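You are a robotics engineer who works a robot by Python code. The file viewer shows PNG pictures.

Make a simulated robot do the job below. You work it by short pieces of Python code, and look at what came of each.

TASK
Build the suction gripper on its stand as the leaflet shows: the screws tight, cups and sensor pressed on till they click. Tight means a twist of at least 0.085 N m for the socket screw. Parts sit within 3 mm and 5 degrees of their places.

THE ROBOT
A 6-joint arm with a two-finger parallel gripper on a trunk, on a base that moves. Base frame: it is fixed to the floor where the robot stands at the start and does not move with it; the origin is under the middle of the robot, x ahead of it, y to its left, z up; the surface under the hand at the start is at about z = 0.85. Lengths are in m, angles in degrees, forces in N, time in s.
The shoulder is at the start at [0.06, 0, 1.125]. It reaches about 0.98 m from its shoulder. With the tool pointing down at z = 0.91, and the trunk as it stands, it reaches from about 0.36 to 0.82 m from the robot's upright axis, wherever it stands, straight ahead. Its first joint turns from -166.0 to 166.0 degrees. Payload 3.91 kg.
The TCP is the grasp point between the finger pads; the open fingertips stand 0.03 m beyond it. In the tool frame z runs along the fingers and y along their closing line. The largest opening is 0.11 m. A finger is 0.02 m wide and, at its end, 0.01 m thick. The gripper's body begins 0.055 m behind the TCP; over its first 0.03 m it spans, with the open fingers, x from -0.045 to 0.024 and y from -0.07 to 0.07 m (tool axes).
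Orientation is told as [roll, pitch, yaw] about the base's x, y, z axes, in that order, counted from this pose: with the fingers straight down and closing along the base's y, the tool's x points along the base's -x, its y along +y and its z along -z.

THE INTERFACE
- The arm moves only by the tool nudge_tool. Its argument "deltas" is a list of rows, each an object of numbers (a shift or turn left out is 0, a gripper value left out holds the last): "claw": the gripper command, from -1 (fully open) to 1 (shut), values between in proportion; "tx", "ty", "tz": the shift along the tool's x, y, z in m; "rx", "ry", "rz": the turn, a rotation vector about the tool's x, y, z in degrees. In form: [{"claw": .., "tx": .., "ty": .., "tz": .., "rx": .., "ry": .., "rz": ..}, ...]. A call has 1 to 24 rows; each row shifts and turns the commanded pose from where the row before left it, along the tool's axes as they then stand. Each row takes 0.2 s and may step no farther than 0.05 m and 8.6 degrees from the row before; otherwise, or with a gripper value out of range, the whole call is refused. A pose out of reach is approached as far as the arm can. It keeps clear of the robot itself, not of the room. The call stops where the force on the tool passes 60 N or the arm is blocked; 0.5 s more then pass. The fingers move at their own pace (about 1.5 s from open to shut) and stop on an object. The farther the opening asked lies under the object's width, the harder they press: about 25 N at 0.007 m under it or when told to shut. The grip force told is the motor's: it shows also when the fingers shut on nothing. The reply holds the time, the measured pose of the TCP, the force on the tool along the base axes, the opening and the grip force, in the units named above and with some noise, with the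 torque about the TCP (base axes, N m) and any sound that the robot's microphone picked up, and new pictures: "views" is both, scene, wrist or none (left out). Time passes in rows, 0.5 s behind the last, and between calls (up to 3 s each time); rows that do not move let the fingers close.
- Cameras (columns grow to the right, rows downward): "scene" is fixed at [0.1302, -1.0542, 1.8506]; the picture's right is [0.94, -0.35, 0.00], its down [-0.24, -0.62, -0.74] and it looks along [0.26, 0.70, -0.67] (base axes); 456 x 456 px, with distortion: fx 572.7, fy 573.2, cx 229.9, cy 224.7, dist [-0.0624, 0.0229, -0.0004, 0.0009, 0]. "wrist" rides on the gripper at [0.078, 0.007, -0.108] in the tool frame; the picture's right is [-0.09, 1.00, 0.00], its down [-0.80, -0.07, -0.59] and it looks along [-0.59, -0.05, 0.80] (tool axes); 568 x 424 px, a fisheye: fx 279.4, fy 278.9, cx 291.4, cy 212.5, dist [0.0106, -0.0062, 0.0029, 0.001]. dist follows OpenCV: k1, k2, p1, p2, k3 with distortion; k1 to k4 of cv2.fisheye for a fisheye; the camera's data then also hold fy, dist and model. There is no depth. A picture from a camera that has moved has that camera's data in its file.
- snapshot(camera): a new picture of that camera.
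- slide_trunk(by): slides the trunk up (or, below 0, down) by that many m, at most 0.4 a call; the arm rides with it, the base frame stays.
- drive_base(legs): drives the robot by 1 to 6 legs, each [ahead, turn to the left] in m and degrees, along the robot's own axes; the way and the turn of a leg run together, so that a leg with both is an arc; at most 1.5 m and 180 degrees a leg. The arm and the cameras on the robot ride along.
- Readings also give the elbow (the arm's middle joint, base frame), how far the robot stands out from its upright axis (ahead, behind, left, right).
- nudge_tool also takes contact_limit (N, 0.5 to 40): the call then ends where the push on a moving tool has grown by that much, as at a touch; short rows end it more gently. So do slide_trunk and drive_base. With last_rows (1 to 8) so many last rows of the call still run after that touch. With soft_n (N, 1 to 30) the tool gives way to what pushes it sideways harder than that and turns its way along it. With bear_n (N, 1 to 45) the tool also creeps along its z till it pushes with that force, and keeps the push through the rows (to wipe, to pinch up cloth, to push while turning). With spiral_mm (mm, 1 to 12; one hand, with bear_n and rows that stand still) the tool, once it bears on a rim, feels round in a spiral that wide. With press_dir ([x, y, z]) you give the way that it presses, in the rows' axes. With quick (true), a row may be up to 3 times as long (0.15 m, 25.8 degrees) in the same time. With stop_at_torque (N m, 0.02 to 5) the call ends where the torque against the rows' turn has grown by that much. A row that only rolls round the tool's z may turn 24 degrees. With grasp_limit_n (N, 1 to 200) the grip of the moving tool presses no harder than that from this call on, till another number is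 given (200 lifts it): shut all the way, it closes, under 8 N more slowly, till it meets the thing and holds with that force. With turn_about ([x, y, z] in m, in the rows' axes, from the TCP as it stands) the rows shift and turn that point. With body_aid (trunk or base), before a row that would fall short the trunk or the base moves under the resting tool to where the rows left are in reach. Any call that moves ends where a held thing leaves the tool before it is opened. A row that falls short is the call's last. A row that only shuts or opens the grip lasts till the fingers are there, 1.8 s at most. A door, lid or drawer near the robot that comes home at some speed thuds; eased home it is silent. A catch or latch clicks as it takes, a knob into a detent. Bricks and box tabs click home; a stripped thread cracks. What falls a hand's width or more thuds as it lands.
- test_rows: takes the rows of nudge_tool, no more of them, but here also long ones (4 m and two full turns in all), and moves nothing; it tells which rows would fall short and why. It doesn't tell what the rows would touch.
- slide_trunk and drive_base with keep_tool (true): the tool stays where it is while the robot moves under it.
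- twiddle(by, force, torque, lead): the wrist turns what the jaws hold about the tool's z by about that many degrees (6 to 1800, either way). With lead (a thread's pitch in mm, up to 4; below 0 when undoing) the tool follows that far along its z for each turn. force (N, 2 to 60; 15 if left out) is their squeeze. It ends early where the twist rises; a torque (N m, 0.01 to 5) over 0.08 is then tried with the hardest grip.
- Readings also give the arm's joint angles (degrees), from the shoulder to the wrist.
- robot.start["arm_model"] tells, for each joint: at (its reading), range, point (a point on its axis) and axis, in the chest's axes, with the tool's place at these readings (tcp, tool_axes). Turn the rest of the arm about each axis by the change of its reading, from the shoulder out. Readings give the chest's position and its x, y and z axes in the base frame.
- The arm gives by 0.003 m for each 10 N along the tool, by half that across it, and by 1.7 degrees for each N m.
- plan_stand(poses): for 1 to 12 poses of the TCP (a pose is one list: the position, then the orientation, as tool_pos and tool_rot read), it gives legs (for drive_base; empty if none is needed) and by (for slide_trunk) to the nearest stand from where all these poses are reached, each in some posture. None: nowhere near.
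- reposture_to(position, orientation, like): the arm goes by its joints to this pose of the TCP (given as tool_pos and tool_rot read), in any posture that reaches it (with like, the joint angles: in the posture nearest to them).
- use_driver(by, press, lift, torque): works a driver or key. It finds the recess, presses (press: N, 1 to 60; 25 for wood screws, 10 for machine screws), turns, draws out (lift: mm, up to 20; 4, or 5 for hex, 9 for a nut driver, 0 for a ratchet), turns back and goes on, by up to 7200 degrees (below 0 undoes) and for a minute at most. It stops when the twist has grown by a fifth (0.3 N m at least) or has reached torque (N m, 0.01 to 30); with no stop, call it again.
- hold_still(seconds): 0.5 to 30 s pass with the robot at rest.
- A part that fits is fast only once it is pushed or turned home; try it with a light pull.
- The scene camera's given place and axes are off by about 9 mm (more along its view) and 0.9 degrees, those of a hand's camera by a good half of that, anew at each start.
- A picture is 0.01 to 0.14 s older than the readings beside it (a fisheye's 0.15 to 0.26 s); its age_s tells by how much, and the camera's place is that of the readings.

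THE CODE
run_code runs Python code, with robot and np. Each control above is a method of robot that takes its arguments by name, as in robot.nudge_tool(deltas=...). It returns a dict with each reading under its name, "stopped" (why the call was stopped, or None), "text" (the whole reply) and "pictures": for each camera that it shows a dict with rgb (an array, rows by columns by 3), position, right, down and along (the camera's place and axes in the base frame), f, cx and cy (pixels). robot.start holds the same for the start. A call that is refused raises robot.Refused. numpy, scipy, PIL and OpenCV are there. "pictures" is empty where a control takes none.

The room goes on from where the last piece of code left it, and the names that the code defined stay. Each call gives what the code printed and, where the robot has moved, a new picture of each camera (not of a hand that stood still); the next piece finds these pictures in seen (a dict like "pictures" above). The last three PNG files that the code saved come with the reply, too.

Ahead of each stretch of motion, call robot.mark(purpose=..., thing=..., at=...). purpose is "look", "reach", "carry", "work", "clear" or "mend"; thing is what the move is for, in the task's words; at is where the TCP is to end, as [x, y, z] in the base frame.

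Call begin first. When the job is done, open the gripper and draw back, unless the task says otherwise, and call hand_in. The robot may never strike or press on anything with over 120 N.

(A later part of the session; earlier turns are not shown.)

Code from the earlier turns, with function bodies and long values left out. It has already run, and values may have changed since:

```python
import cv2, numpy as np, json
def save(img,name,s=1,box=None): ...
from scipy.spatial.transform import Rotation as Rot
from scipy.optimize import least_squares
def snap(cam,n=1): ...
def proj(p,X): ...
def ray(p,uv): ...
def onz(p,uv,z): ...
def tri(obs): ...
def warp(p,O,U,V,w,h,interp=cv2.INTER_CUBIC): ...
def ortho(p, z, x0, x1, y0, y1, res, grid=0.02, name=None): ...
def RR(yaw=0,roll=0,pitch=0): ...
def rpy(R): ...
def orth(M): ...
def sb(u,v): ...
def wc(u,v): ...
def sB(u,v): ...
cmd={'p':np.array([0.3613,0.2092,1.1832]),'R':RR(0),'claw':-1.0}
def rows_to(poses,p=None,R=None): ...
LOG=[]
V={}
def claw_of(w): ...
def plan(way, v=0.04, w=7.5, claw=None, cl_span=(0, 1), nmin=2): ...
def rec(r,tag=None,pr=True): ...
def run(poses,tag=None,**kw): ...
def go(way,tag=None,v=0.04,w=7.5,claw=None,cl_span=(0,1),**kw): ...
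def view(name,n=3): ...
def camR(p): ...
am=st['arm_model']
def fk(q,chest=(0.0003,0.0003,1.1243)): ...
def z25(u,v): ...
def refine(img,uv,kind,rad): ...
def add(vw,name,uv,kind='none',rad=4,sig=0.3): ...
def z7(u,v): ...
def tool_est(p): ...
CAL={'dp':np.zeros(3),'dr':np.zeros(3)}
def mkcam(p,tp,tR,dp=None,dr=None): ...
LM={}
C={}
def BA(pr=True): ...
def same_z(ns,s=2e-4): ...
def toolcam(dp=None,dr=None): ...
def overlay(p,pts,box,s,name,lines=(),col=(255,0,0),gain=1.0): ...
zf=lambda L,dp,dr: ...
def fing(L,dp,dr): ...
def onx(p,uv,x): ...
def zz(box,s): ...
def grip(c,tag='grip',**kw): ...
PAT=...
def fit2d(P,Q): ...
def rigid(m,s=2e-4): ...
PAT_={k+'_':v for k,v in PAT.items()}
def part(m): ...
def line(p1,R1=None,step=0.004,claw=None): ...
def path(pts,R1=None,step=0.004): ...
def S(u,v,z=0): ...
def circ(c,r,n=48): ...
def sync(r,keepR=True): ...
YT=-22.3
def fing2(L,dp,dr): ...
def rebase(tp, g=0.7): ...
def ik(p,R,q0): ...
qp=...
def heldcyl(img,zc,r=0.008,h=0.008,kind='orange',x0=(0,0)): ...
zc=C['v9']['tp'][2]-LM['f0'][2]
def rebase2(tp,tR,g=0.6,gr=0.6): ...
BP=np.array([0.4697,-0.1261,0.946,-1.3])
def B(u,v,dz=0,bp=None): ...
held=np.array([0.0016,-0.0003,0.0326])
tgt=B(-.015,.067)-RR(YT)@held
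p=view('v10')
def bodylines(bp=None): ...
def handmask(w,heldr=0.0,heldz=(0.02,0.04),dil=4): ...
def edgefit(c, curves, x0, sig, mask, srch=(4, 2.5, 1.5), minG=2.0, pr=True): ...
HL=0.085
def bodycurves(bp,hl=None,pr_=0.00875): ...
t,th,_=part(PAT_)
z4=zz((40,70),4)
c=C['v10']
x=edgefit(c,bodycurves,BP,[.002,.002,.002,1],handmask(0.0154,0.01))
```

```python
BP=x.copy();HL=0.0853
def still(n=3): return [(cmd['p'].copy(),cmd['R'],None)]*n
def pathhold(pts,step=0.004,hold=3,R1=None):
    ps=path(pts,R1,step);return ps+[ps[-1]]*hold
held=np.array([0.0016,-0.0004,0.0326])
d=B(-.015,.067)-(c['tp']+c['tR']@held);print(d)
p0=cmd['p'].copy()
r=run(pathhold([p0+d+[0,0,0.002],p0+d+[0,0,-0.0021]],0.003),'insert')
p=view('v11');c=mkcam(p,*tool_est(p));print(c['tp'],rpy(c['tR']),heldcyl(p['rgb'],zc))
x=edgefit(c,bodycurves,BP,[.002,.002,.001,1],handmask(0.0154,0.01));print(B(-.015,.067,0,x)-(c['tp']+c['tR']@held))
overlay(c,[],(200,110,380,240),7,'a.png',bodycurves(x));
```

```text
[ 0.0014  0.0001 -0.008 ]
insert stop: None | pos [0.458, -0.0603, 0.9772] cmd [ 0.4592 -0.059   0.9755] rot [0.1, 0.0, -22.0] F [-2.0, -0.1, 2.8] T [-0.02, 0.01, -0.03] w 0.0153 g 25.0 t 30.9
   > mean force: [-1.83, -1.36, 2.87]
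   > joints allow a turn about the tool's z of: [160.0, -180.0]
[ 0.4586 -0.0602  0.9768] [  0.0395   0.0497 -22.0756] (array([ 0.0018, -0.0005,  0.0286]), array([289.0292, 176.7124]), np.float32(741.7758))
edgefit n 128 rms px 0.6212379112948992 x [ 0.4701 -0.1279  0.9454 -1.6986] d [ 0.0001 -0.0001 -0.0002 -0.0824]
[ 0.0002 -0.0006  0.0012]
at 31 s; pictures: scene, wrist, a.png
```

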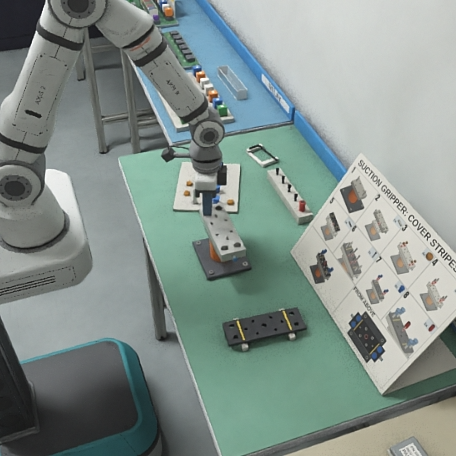

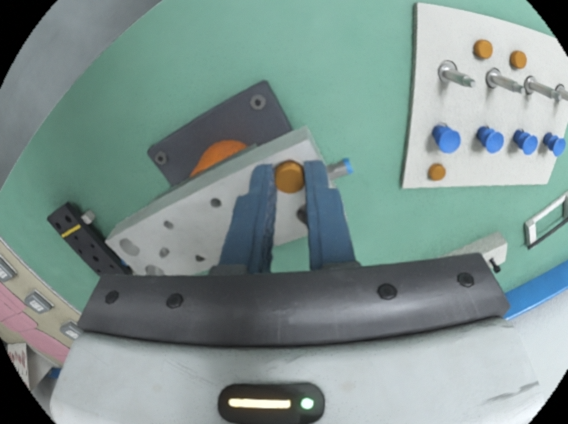

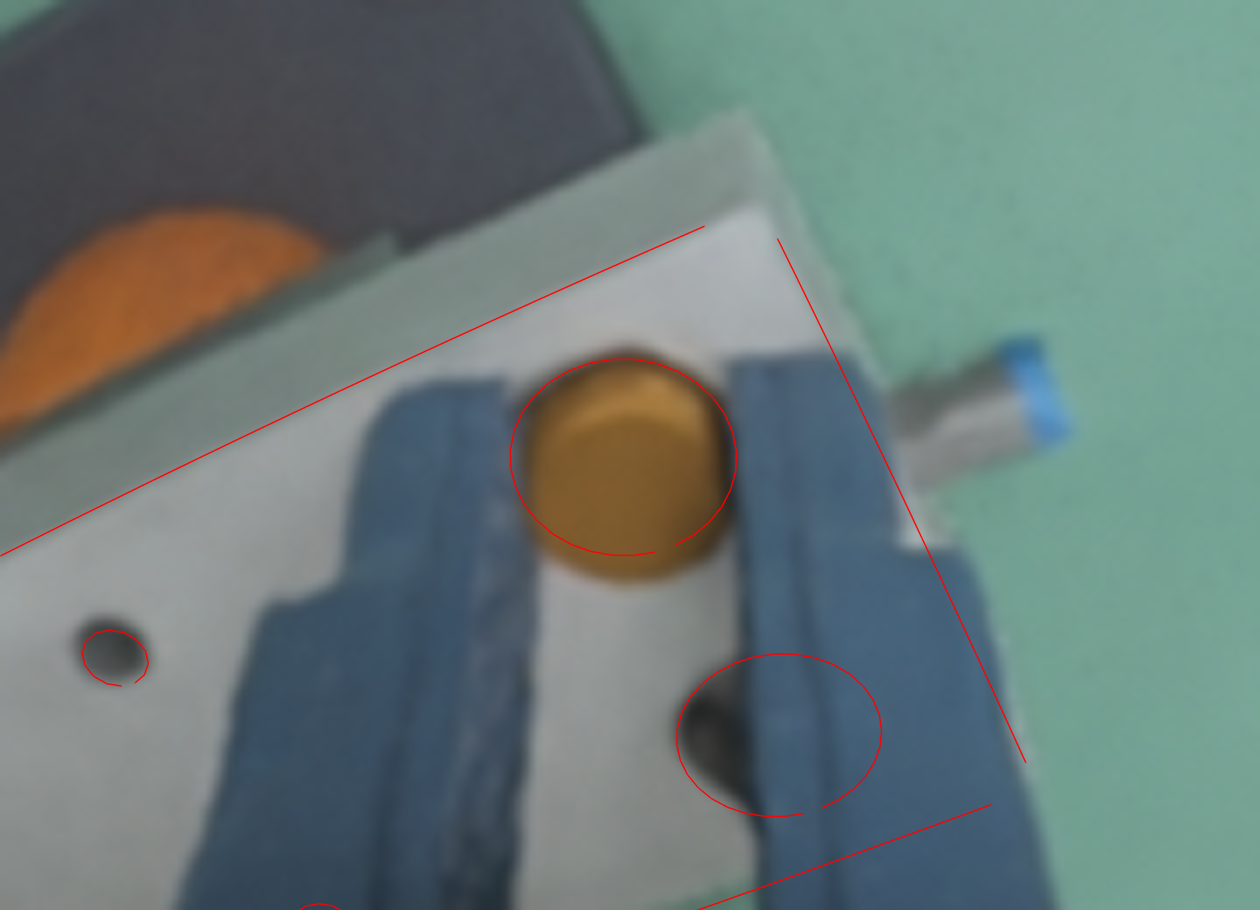

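```python
def bodycurves(bp):
    l=[circ(B(u,v,0,bp),0.0089,32)[:-1] for u in(-.015,.015) for v in(-.067,.067)]+[circ(B(u,v,0,bp),0.0031,20)[:-1] for u in(-.017,.017) for v in(-.02,.02)]
    q=np.linspace((.03,-.08),(.03,.08),25);l.append(B(q[:,0],q[:,1],-0.0005,bp))
    return l
for vv in ('v10','v11'):
    cc=C['v10'] if vv=='v10' else c
    x=edgefit(cc,bodycurves,BP,[.002,.002,.001,1],handmask(0.0154,0.01));print(B(-.015,.067,0,x)-(cc['tp']+cc['tR']@held))
p0=cmd['p'].copy()
r=run(pathhold([p0+[-0.0007,-0.0006,0.0]],0.003),'insert')
p=view('v12');c=mkcam(p,*tool_est(p));print(c['tp'],rpy(c['tR']),heldcyl(p['rgb'],zc))
x=edgefit(c,bodycurves,BP,[.002,.002,.001,1],handmask(0.0154,0.01));print(B(-.015,.067,0,x)-(c['tp']+c['tR']@held))
overlay(c,[],(200,110,380,240),7,'a.png',bodycurves(x));
```

```text
edgefit n 109 rms px 0.39632273806526574 x [ 0.4692 -0.1273  0.9458 -1.1302] d [-0.0009  0.0005  0.0003  0.486 ]
[-0.0001  0.0005 -0.0077]
edgefit n 101 rms px 0.3505511422282063 x [ 0.469  -0.1271  0.946  -1.256 ] d [-0.001   0.0007  0.0005  0.3602]
[-0.0014  0.0001  0.0019]
insert stop: None | pos [0.458, -0.0603, 0.9772] cmd [ 0.4585 -0.0596  0.9755] rot [0.1, 0.0, -22.0] F [0.0, -0.3, 3.5] T [-0.02, 0.0, -0.01] w 0.0153 g 25.2 t 31.8
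   > mean force: [-0.52, 0.52, 3.59]
   > joints allow a turn about the tool's z of: [160.0, -180.0]
[ 0.4583 -0.0601  0.9766] [  0.0412   0.0421 -22.0733] (array([ 0.0018, -0.0005,  0.0286]), array([289.0409, 176.7019]), np.float32(742.89246))
edgefit n 102 rms px 0.3858306093832517 x [ 0.4688 -0.127   0.9459 -1.2672] d [-0.0013  0.0008  0.0003  0.349 ]
[-0.0014  0.0002  0.0019]
at 32 s; pictures: scene, wrist, a.png
```

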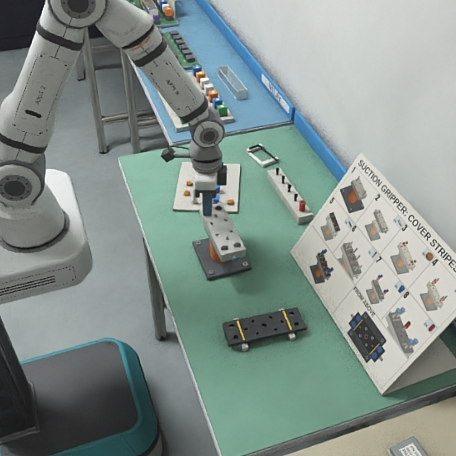

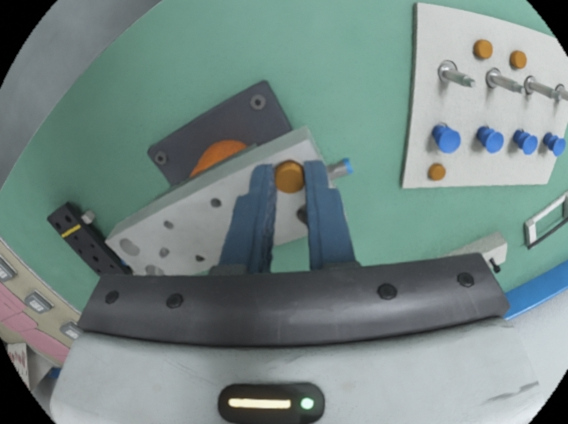

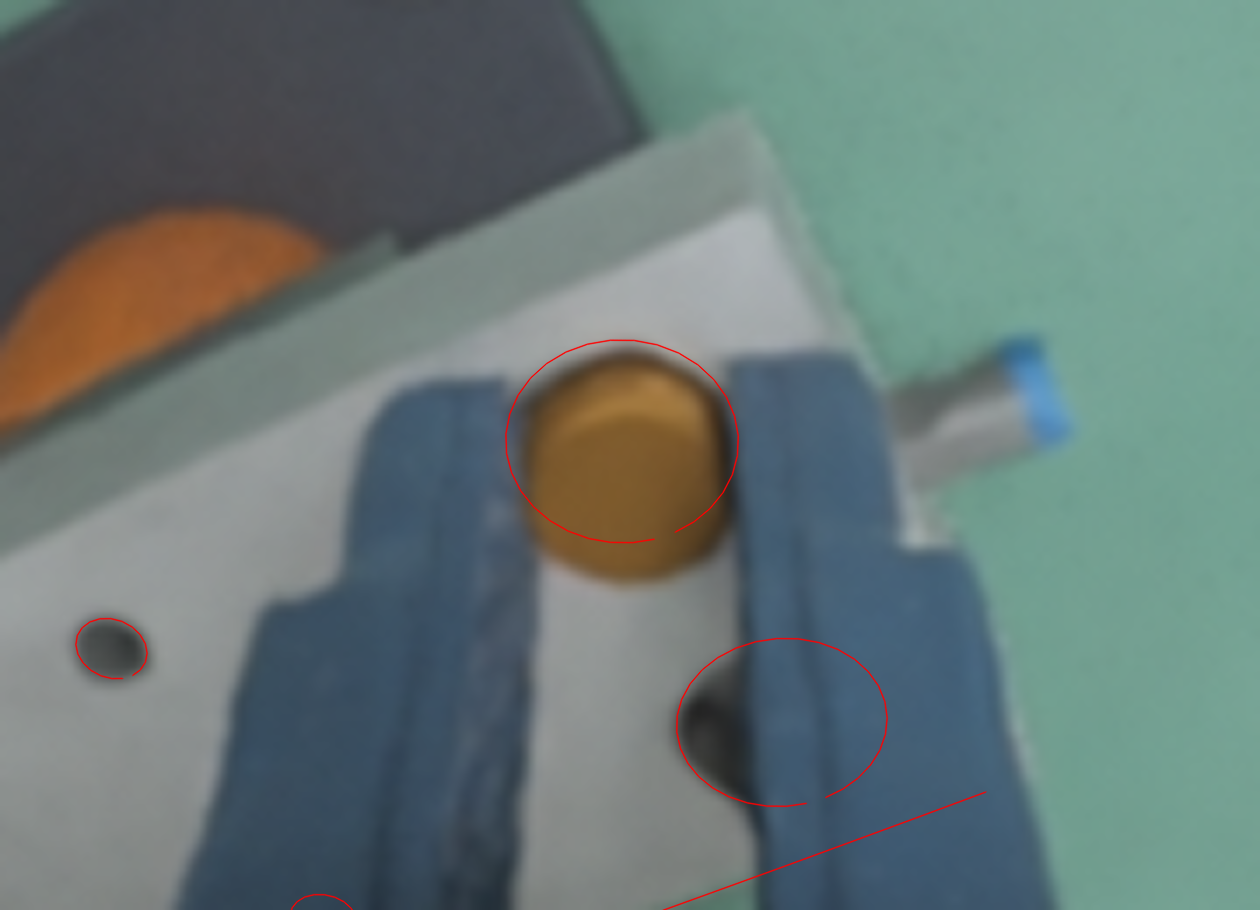

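```python
robot.mark(purpose='clear',thing='filter 1 in its pocket',at=[0.458,-0.06,1.0])
grip(claw_of(0.026),'open')
p=view('v13');c=mkcam(p,*tool_est(p));print(c['tp'])
overlay(c,[],(200,110,380,240),7,'a.png',[]);
```

```text
open stop: None | pos [0.4581, -0.0605, 0.9772] cmd [ 0.4585 -0.0596  0.9755] rot [0.1, 0.0, -22.0] F [0.2, -0.1, 4.6] T [0.03, 0.01, 0.0] w 0.0263 g 0.1 t 32.6
   > mean force: [-0.58, -0.31, 3.75]
   > joints allow a turn about the tool's z of: [160.0, -180.0]
[ 0.4584 -0.0602  0.9766]
at 33 s; pictures: scene, wrist, a.png
```

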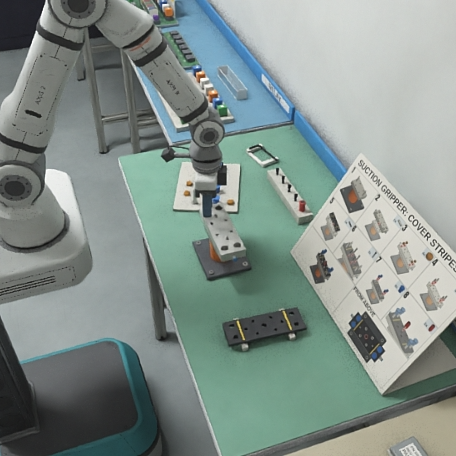

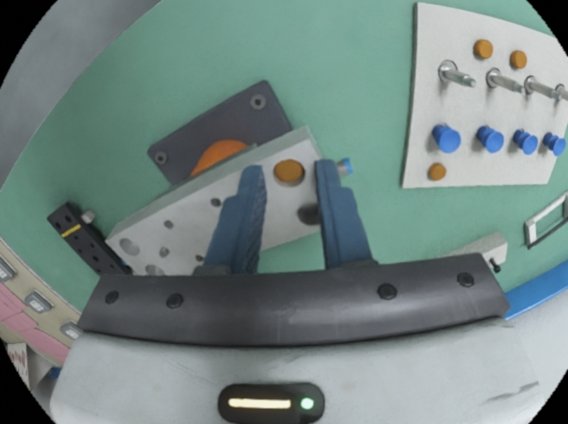

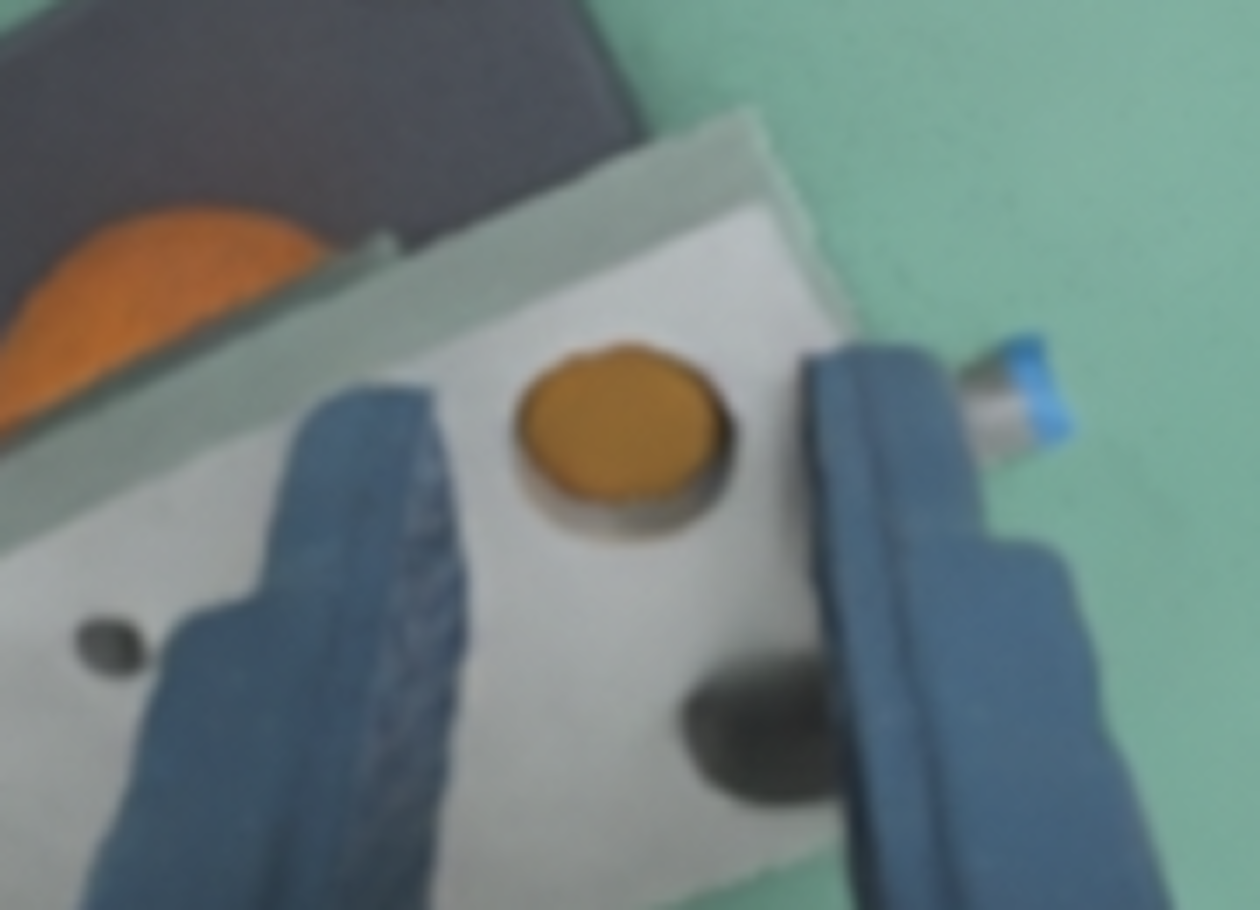

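```python
BP=np.array([0.4691,-0.1272,0.9459,-1.25])
cnt=[13]
def nv(n=3):
    cnt[0]+=1;k='v%d'%cnt[0];p=view(k,n);c=mkcam(p,*tool_est(p));c['key']=k;return c
def fl(a): return [round(float(x),4) for x in a]
def pick_filter(n,label):
    f=LM[n];g=np.array([f[0],f[1],0.8903]);p0=cmd['p'].copy()
    robot.mark(purpose='reach',thing=label+' (leaflet step 3)',at=fl(g))
    mid=np.array([0.35*p0[0]+0.65*g[0],max(0.35*p0[1]+0.65*g[1],0.02),0.997])
    go([(p0+[0,0.001,0.022],RR(YT)),(mid,RR(YT)),(g+[0,0,0.055],RR(YT)),(g+[0,0,0.02],RR(YT)),(g,RR(YT))],'reach',v=0.035)
    c=nv();print('at',c['tp'],'err',c['tp']-g)
    if np.abs(c['tp']-g).max()>0.002: return c,None
    grip(1);c=nv();zc=c['tp'][2]-0.8607;h=heldcyl(c['rgb'],zc);print('held',h)
    return c,np.array([h[0][0],h[0][1],zc+0.004])
def hover_filter(uv,held,label):
    tgt=B(*uv)-RR(YT)@held;p0=cmd['p'].copy()
    robot.mark(purpose='carry',thing=label+' into its pocket',at=fl(tgt))
    mid=np.array([0.6*p0[0]+0.4*tgt[0],min(0.6*p0[1]+0.4*tgt[1],0.03),1.0])
    go([(p0+[0,0,0.055],RR(YT)),(mid,RR(YT)),(tgt+[0,0.008,0.017],RR(YT)),(tgt+[0,0,0.007],RR(YT))],'hover',v=0.035)
    c=nv();print(c['tp'],rpy(c['tR']),heldcyl(c['rgb'],held[2]-0.004))
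    x=edgefit(c,bodycurves,BP,[.002,.002,.001,0.3],handmask(0.0154,0.01));d=B(*uv,0,x)-(c['tp']+c['tR']@held);print('d',d)
    overlay(c,[],(120,100,460,280),4,'a.png',bodycurves(x));return c,d
c,held=pick_filter('f1','filter 2')
if held is not None and 0.013<LOG[-1]['r']['gripper_width']<0.017: c,d=hover_filter((.015,.067),held,'filter 2')
```

```text
reach stop: None | pos [0.4594, 0.1189, 0.8914] cmd [0.4588 0.1191 0.8903] rot [0.1, 0.0, -22.0] F [0.8, 0.5, 0.5] T [-0.01, 0.05, 0.0] w 0.0263 g 0.1 t 35.0
   > joints allow a turn about the tool's z of: [130.0, -210.0]
at [0.459  0.12   0.8912] err [0.0003 0.0008 0.0009]
grip stop: None | pos [0.4596, 0.1188, 0.8913] cmd [0.4588 0.1191 0.8903] rot [0.1, 0.0, -22.0] F [-0.7, -1.0, -0.8] T [-0.02, 0.0, -0.01] w 0.0151 g 24.9 t 35.8
   > mean force: [-0.08, -0.47, -0.21]
   > joints allow a turn about the tool's z of: [130.0, -210.0]
held (array([-0.0008, -0.0006,  0.0305]), array([289.4082, 179.1767]), np.float32(692.22644))
hover stop: None | pos [0.4862, -0.058, 0.9873] cmd [ 0.485  -0.0597  0.9874] rot [0.1, 0.0, -22.0] F [0.3, -0.4, 0.3] T [-0.01, 0.04, 0.01] w 0.0151 g 24.7 t 38.2
   > joints allow a turn about the tool's z of: [150.0, -180.0]
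[ 0.4861 -0.058   0.9868] [  0.0677   0.0423 -22.0219] (array([-0.0007, -0.0006,  0.0305]), array([289.3822, 179.0004]), np.float32(691.7307))
edgefit n 180 rms px 0.47287410710133276 x [ 0.4697 -0.1285  0.943  -1.381 ] d [ 0.0006 -0.0013 -0.0029 -0.131 ]
d [-0.0003 -0.0031 -0.0093]
at 38 s; pictures: scene, wrist, a.png
```

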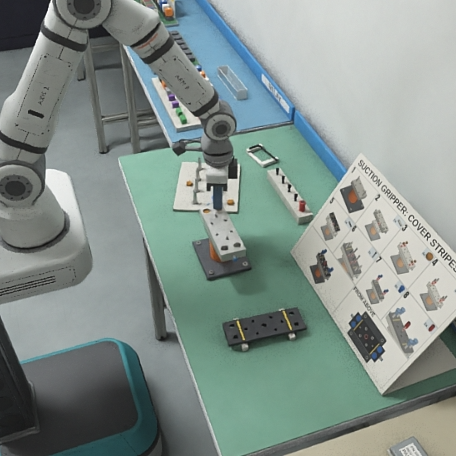

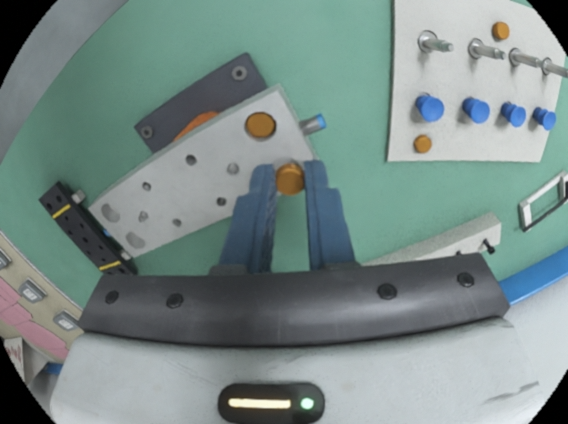

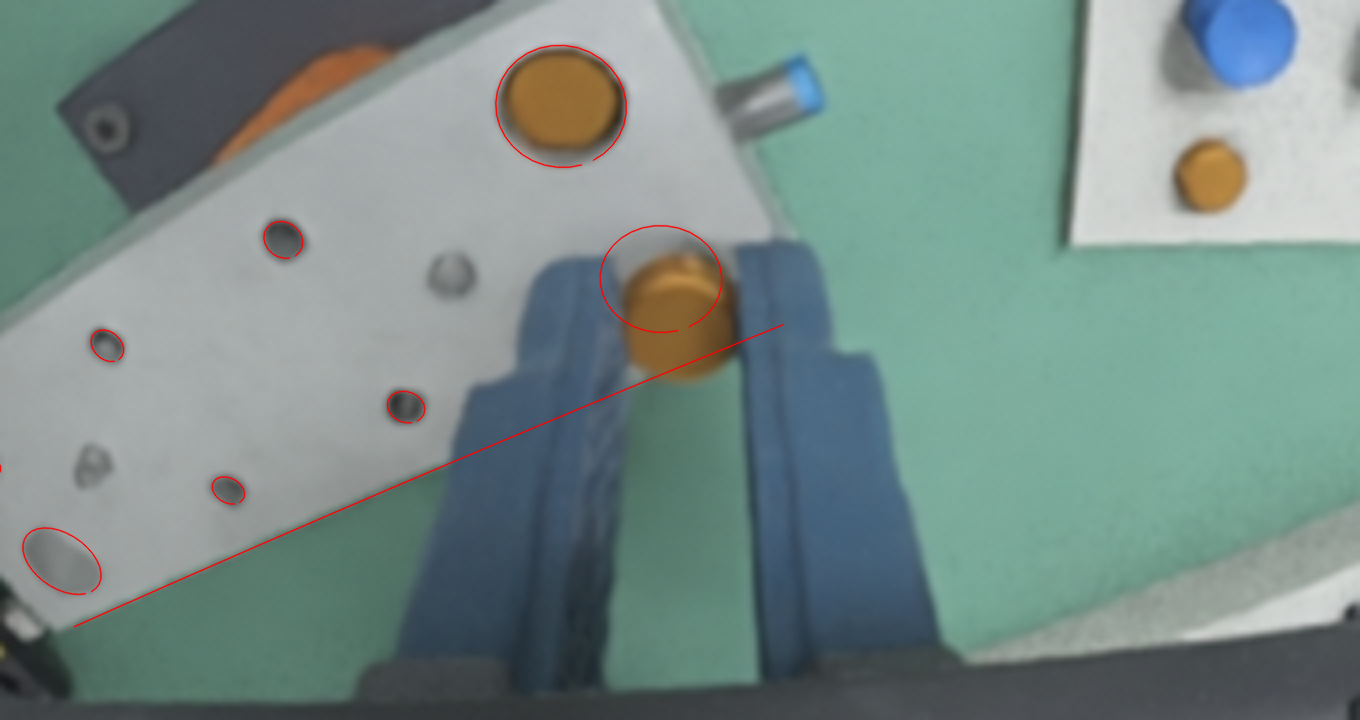

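```python
FILLED={(-.015,.067)}
def bodycurves(bp):
    l=[circ(B(u,v,0,bp),0.0088,32)[:-1] for u in(-.015,.015) for v in(-.067,.067) if (u,v) not in FILLED]+[circ(B(u,v,0,bp),0.0031,24)[:-1] for u in(-.017,.017) for v in(-.02,.02)]
    q=np.linspace((.03,-.08),(.03,.08),25);l.append(B(q[:,0],q[:,1],-0.0005,bp))
    return l
for sz in (.001,.0002):
    x=edgefit(c,bodycurves,BP,[.002,.002,sz,0.3],handmask(0.0154,0.01));d=B(.015,.067,0,x)-(c['tp']+c['tR']@held);print('d',d)
overlay(c,[LM['b0'],LM['b1'],LM['f2'],LM['f3']],(90,20,460,280),3.7,'a.png',bodycurves(x)+[circ(B(-.015,.067,0,x),0.0088)]);
```

```text
edgefit n 165 rms px 0.46412431892020045 x [ 0.4697 -0.1285  0.9431 -1.3196] d [ 0.0006 -0.0013 -0.0028 -0.0696]
d [-0.0004 -0.0031 -0.0092]
edgefit n 167 rms px 0.49536237166331065 x [ 0.4696 -0.1282  0.9434 -1.3048] d [ 0.0005 -0.001  -0.0025 -0.0548]
d [-0.0005 -0.0028 -0.0089]
at 38 s; pictures: a.png
```

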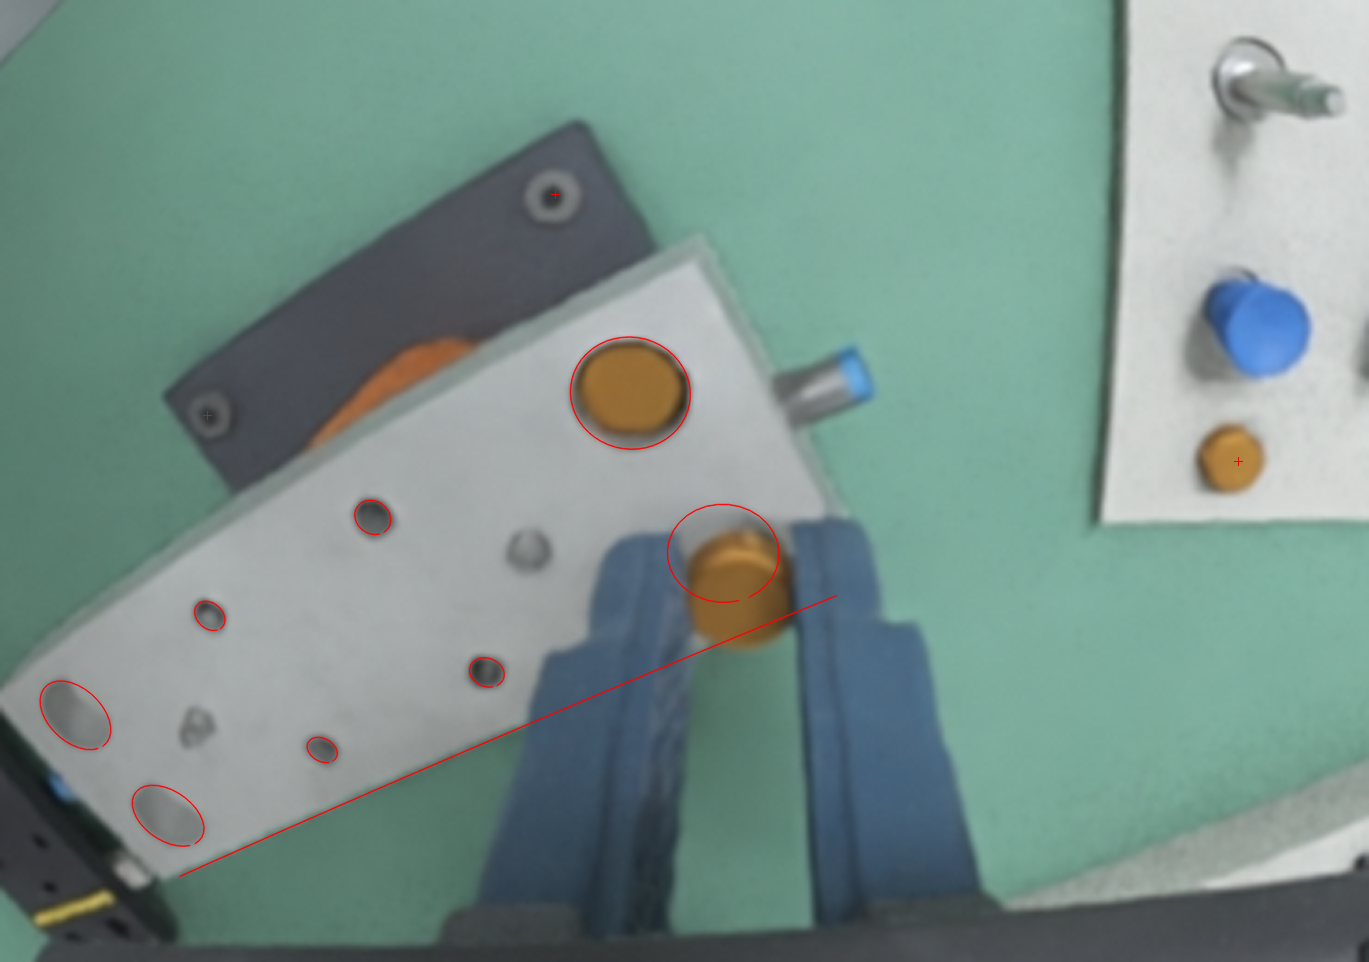

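```python
r=rec(robot.hold_still(seconds=0.5),'hold')
c=nv();print(c['tp'],rpy(c['tR']),heldcyl(c['rgb'],held[2]-0.004))
for sz in (.001,):
    x=edgefit(c,bodycurves,BP,[.002,.002,sz,0.3],handmask(0.0154,0.01));d=B(.015,.067,0,x)-(c['tp']+c['tR']@held);print('d',d)
overlay(c,[LM['b0'],LM['b1'],LM['f2'],LM['f3']],(90,20,460,280),3.7,'a.png',bodycurves(x)+[circ(B(-.015,.067,0,x),0.0088)]);
```

```text
hold stop: None | pos [0.486, -0.0576, 0.9877] cmd [ 0.485  -0.0597  0.9874] rot [0.1, 0.0, -22.0] F [0.4, -0.2, -0.5] T [0.0, -0.01, 0.01] w 0.0151 g 24.3 t 38.7
   > mean force: [-0.04, 0.08, 0.12]
[ 0.4856 -0.0577  0.9868] [  0.0595   0.0646 -22.0627] (array([-0.0006, -0.0006,  0.0305]), array([289.3715, 178.9019]), np.float32(697.7841))
edgefit n 161 rms px 0.47790800460060123 x [ 0.4693 -0.1273  0.9456 -1.4584] d [ 0.0002 -0.0001 -0.0003 -0.2084]
d [-0.0001 -0.0022 -0.0067]
at 39 s; pictures: scene, wrist, a.png
```

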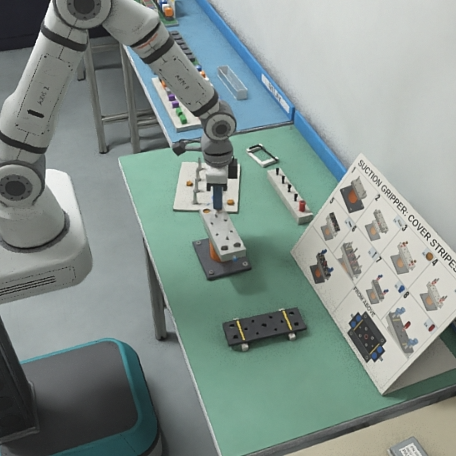

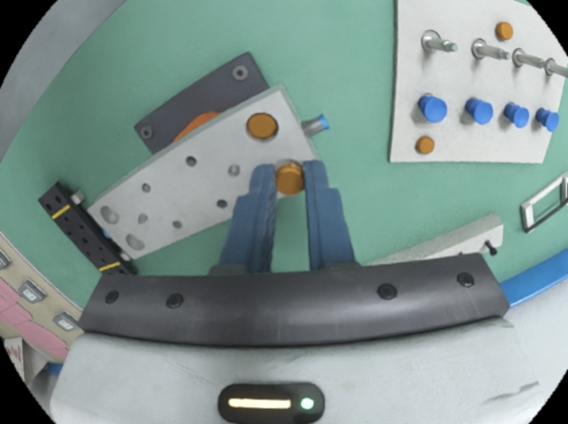

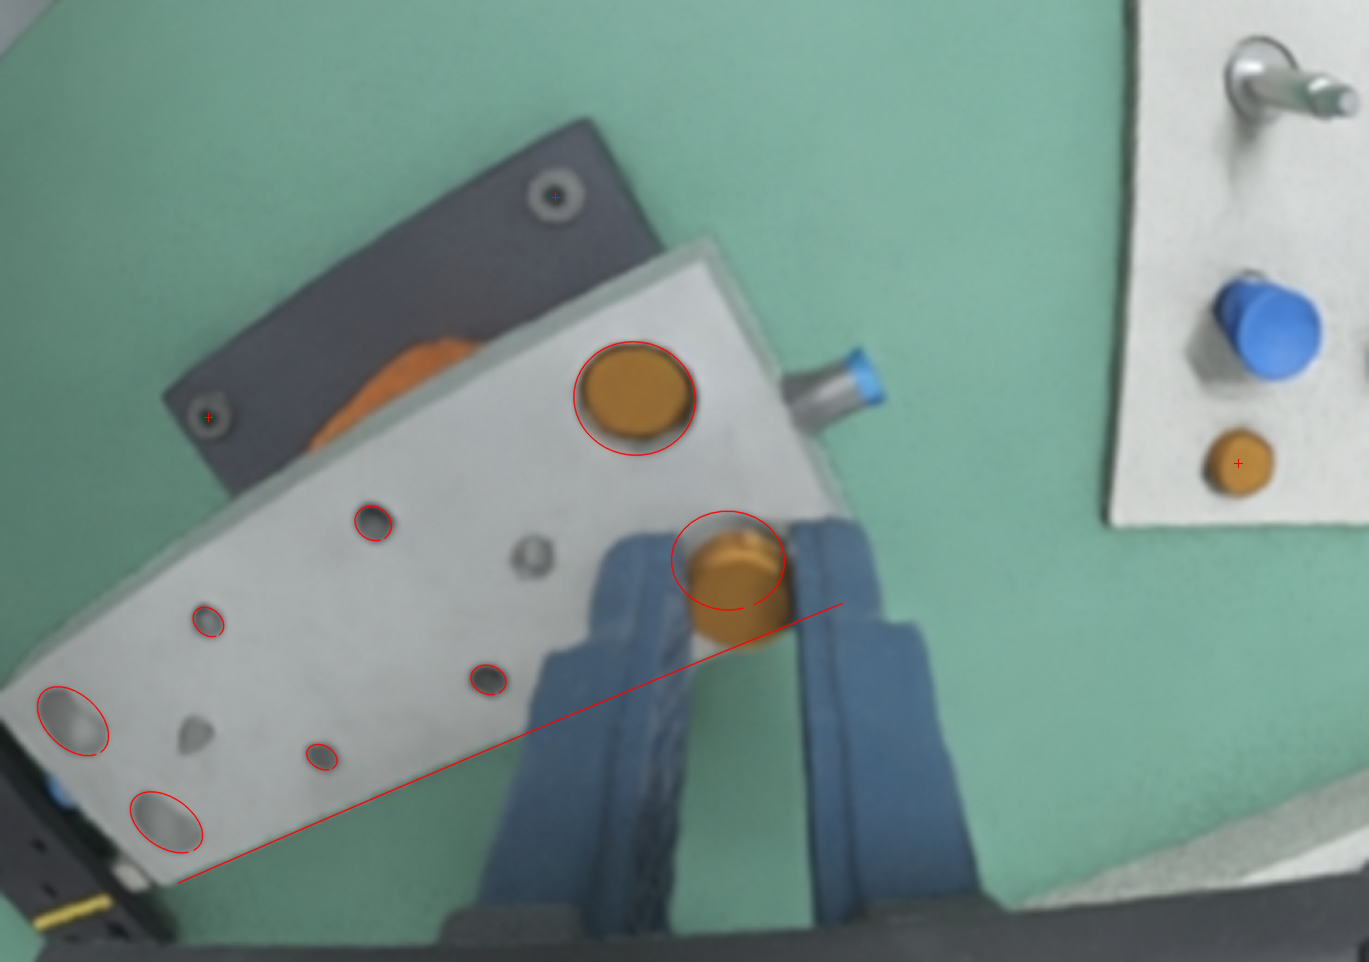

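```python
def insert_filter(c,d,uv,held):
    p0=cmd['p'].copy();dz=0.9772-c['tp'][2]
    r=run(pathhold([p0+[d[0],d[1],d[2]+0.002],p0+[d[0],d[1],dz]],0.003,2),'insert')
    c=nv();x=edgefit(c,bodycurves,BP,[.002,.002,.001,.3],handmask(0.0154,0.01));e=B(*uv,0,x)-(c['tp']+c['tR']@held);print(c['tp'],'left',e,heldcyl(c['rgb'],held[2]-0.004))
    overlay(c,[],(200,110,380,240),6,'a.png',bodycurves(x))
    return c,e,np.array(r['mean force'])
c,e,F=insert_filter(c,d,(.015,.067),held)
if e[2]>0.0015 and np.hypot(*e[:2])<0.0012 and F[2]<4:
    robot.mark(purpose='clear',thing='filter 2 in its pocket',at=fl(cmd['p']+[0,0,0.02]))
    grip(claw_of(0.026),'open');c=nv();overlay(c,[],(200,110,380,240),6,'b.png',[]);
```

```text
insert stop: None | pos [0.4865, -0.0594, 0.9785] cmd [ 0.485  -0.0619  0.9778] rot [0.1, 0.0, -22.0] F [0.5, 0.4, -0.6] T [0.01, -0.01, -0.01] w 0.0151 g 25.1 t 39.9
   > mean force: [0.71, 0.81, 1.03]
   > joints allow a turn about the tool's z of: [160.0, -180.0]
edgefit n 155 rms px 0.4011463660812633 x [ 0.4695 -0.1269  0.9459 -1.4357] d [ 0.0004  0.0003  0.     -0.1857]
[ 0.4858 -0.0604  0.9782] left [-0.0001  0.0009  0.0022] (array([-0.0007, -0.0005,  0.0305]), array([289.4842, 178.9905]), np.float32(693.6375))
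open stop: None | pos [0.485, -0.0612, 0.9777] cmd [ 0.485  -0.0619  0.9778] rot [0.1, 0.0, -22.0] F [0.0, 0.0, -0.3] T [-0.02, 0.01, -0.04] w 0.0261 g 0.1 t 40.5
   > mean force: [0.06, 0.44, 0.08]
   > joints allow a turn about the tool's z of: [160.0, -180.0]
at 41 s; pictures: scene, wrist, a.png, b.png
```

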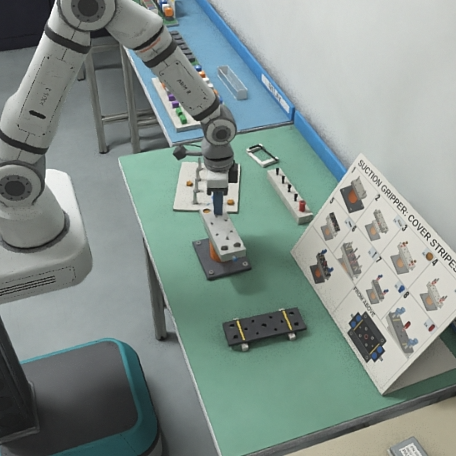

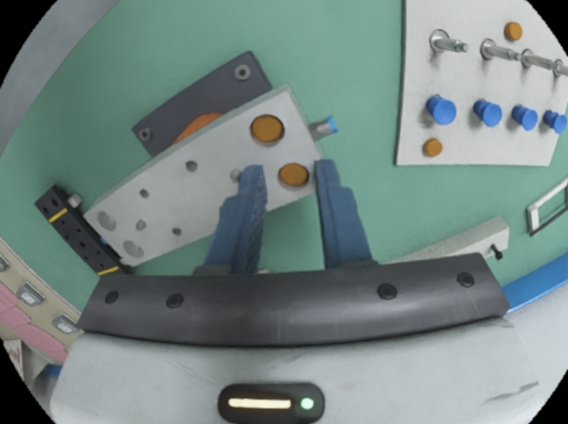

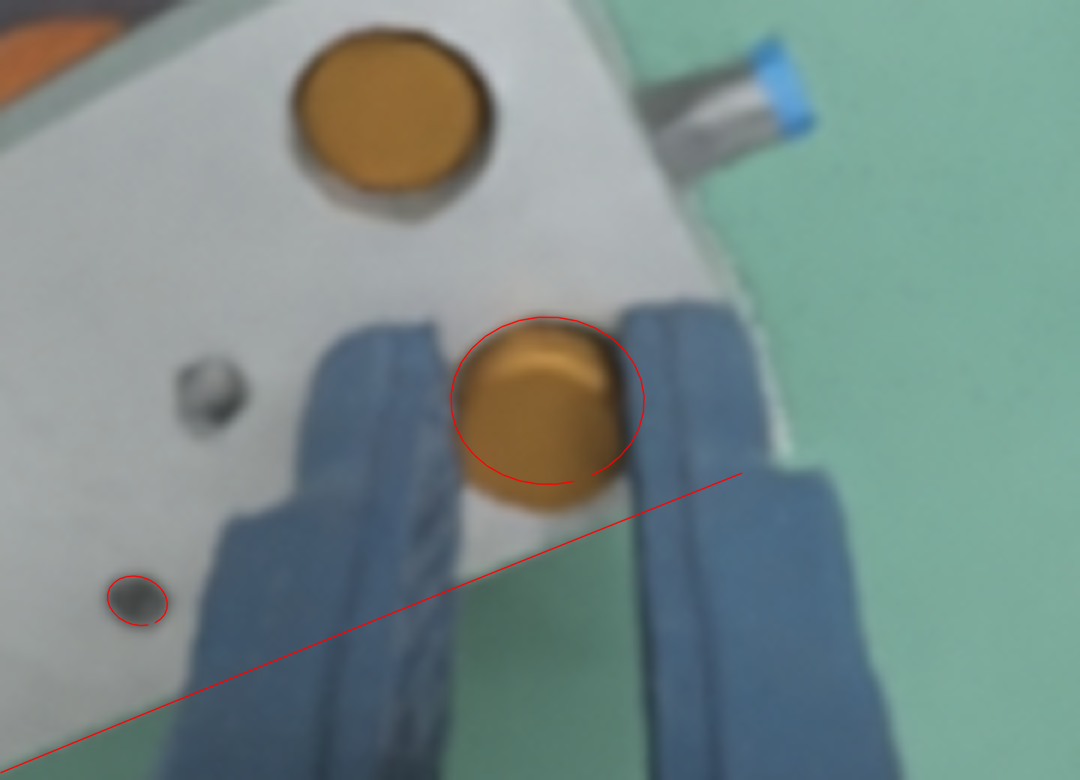

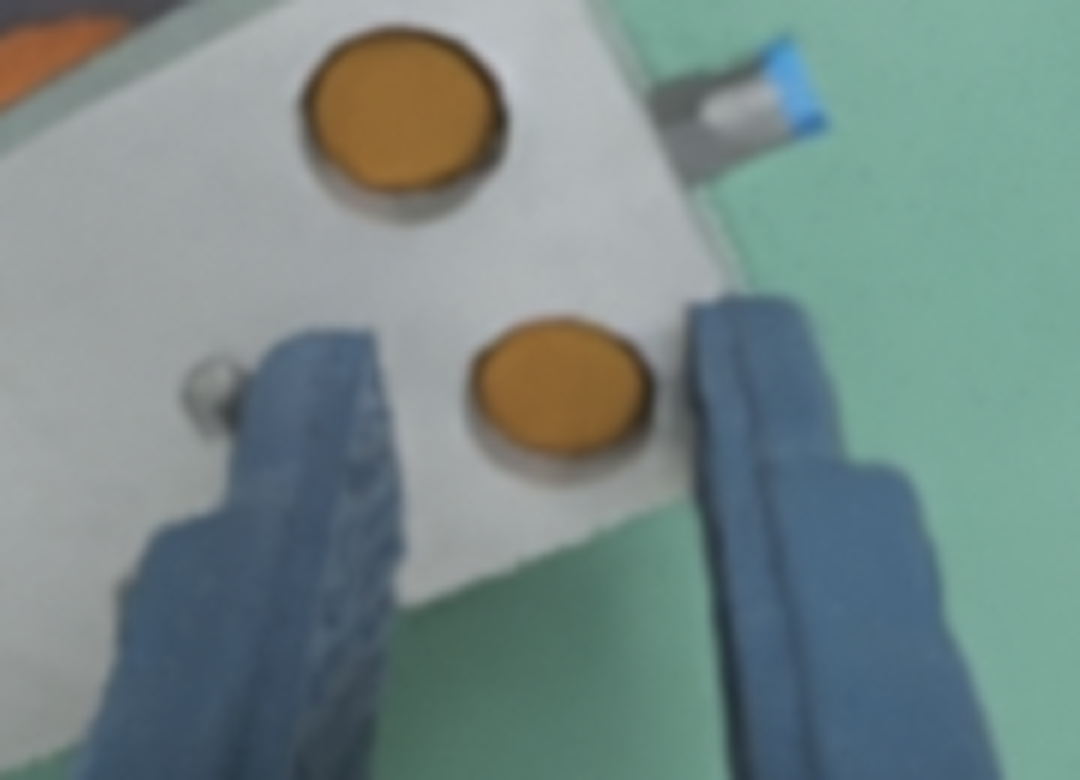

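```python
FILLED.add((.015,.067))
def go(way,tag=None,v=0.04,w=7.5,claw=None,cl_span=(0,1),hold=2,**kw):
    ps=plan(way,v,w,claw,cl_span);return run(ps+[ps[-1]]*hold,tag,**kw)
def do_filter(n,uv,label):
    c,held=pick_filter(n,label)
    if held is None or not 0.013<LOG[-1]['r']['gripper_width']<0.017: print('CHECK');return c,held
    c,d=hover_filter(uv,held,label)
    if np.abs(d[:2]).max()>0.004 or abs(d[2]+0.007)>0.003: print('CHECK');return c,held
    et=c['tp']-cmd['p'];d[:2]+=0.35*et[:2]
    c,e,F=insert_filter(c,d,uv,held)
    if e[2]>0.0012 and np.hypot(*e[:2])<0.0013 and F[2]<4:
        robot.mark(purpose='clear',thing=label+' in its pocket',at=fl(cmd['p']+[0,0,0.02]))
        grip(claw_of(0.026),'open');c=nv();overlay(c,[],(200,110,380,240),6,'b.png',[]);FILLED.add(uv)
    return c,held
c,held=do_filter('f2',(-.015,-.067),'filter 3')
```

```text
reach stop: None | pos [0.4779, 0.157, 0.891] cmd [0.4778 0.1576 0.8903] rot [0.1, 0.0, -22.0] F [-0.4, 0.4, -0.1] T [0.0, 0.03, -0.02] w 0.0261 g 0.0 t 43.4
   > mean force: [-0.09, -0.14, -0.13]
   > joints allow a turn about the tool's z of: [130.0, -210.0]
at [0.4781 0.1585 0.8909] err [0.0003 0.0009 0.0006]
grip stop: None | pos [0.4773, 0.1583, 0.892] cmd [0.4778 0.1576 0.8903] rot [0.1, 0.0, -22.0] F [-0.4, -0.5, 0.9] T [-0.02, 0.03, -0.03] w 0.0153 g 24.9 t 44.2
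   > mean force: [-0.36, -0.19, 0.68]
   > joints allow a turn about the tool's z of: [130.0, -210.0]
held (array([-0.0002, -0.0004,  0.0311]), array([289.5817, 177.6013]), np.float32(703.71265))
hover stop: None | pos [0.4519, -0.1942, 0.9898] cmd [ 0.4527 -0.1934  0.988 ] rot [0.1, 0.0, -22.0] F [-0.6, 0.8, -0.3] T [0.04, 0.01, 0.02] w 0.0153 g 25.0 t 47.7
   > mean force: [-0.35, -0.33, -0.22]
   > joints allow a turn about the tool's z of: [170.0, -160.0]
[ 0.4525 -0.1944  0.9892] [  0.0461   0.0261 -21.9879] (array([-0.0001, -0.0004,  0.0311]), array([289.523 , 177.4657]), np.float32(684.28546))
edgefit n 117 rms px 0.3768771291426239 x [ 0.469  -0.1271  0.9461 -1.3191] d [-0.0001  0.0001  0.0002 -0.0691]
d [ 0.     0.001 -0.008]
insert stop: None | pos [0.4533, -0.1919, 0.9759] cmd [ 0.4526 -0.1927  0.9759] rot [0.1, 0.0, -22.0] F [0.0, -0.3, 2.9] T [-0.01, 0.05, 0.02] w 0.0153 g 24.2 t 49.4
   > mean force: [-0.06, -0.02, 3.32]
   > joints allow a turn about the tool's z of: [170.0, -170.0]
edgefit n 125 rms px 0.41126936968755495 x [ 0.469  -0.1266  0.9457 -1.4474] d [-0.0001  0.0006 -0.0002 -0.1974]
[ 0.4529 -0.1924  0.9763] left [-0.0006 -0.0004  0.0045] (array([-0.0005, -0.0006,  0.0311]), array([289.2728, 178.1918]), np.float32(649.06445))
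open stop: None | pos [0.453, -0.1918, 0.9759] cmd [ 0.4526 -0.1927  0.9759] rot [0.1, 0.0, -22.0] F [-0.7, 0.7, 4.3] T [0.02, 0.0, -0.03] w 0.0263 g 0.0 t 50.2
   > mean force: [-0.45, -0.07, 3.88]
   > joints allow a turn about the tool's z of: [170.0, -170.0]
at 50 s; pictures: scene, wrist, a.png, b.png
```

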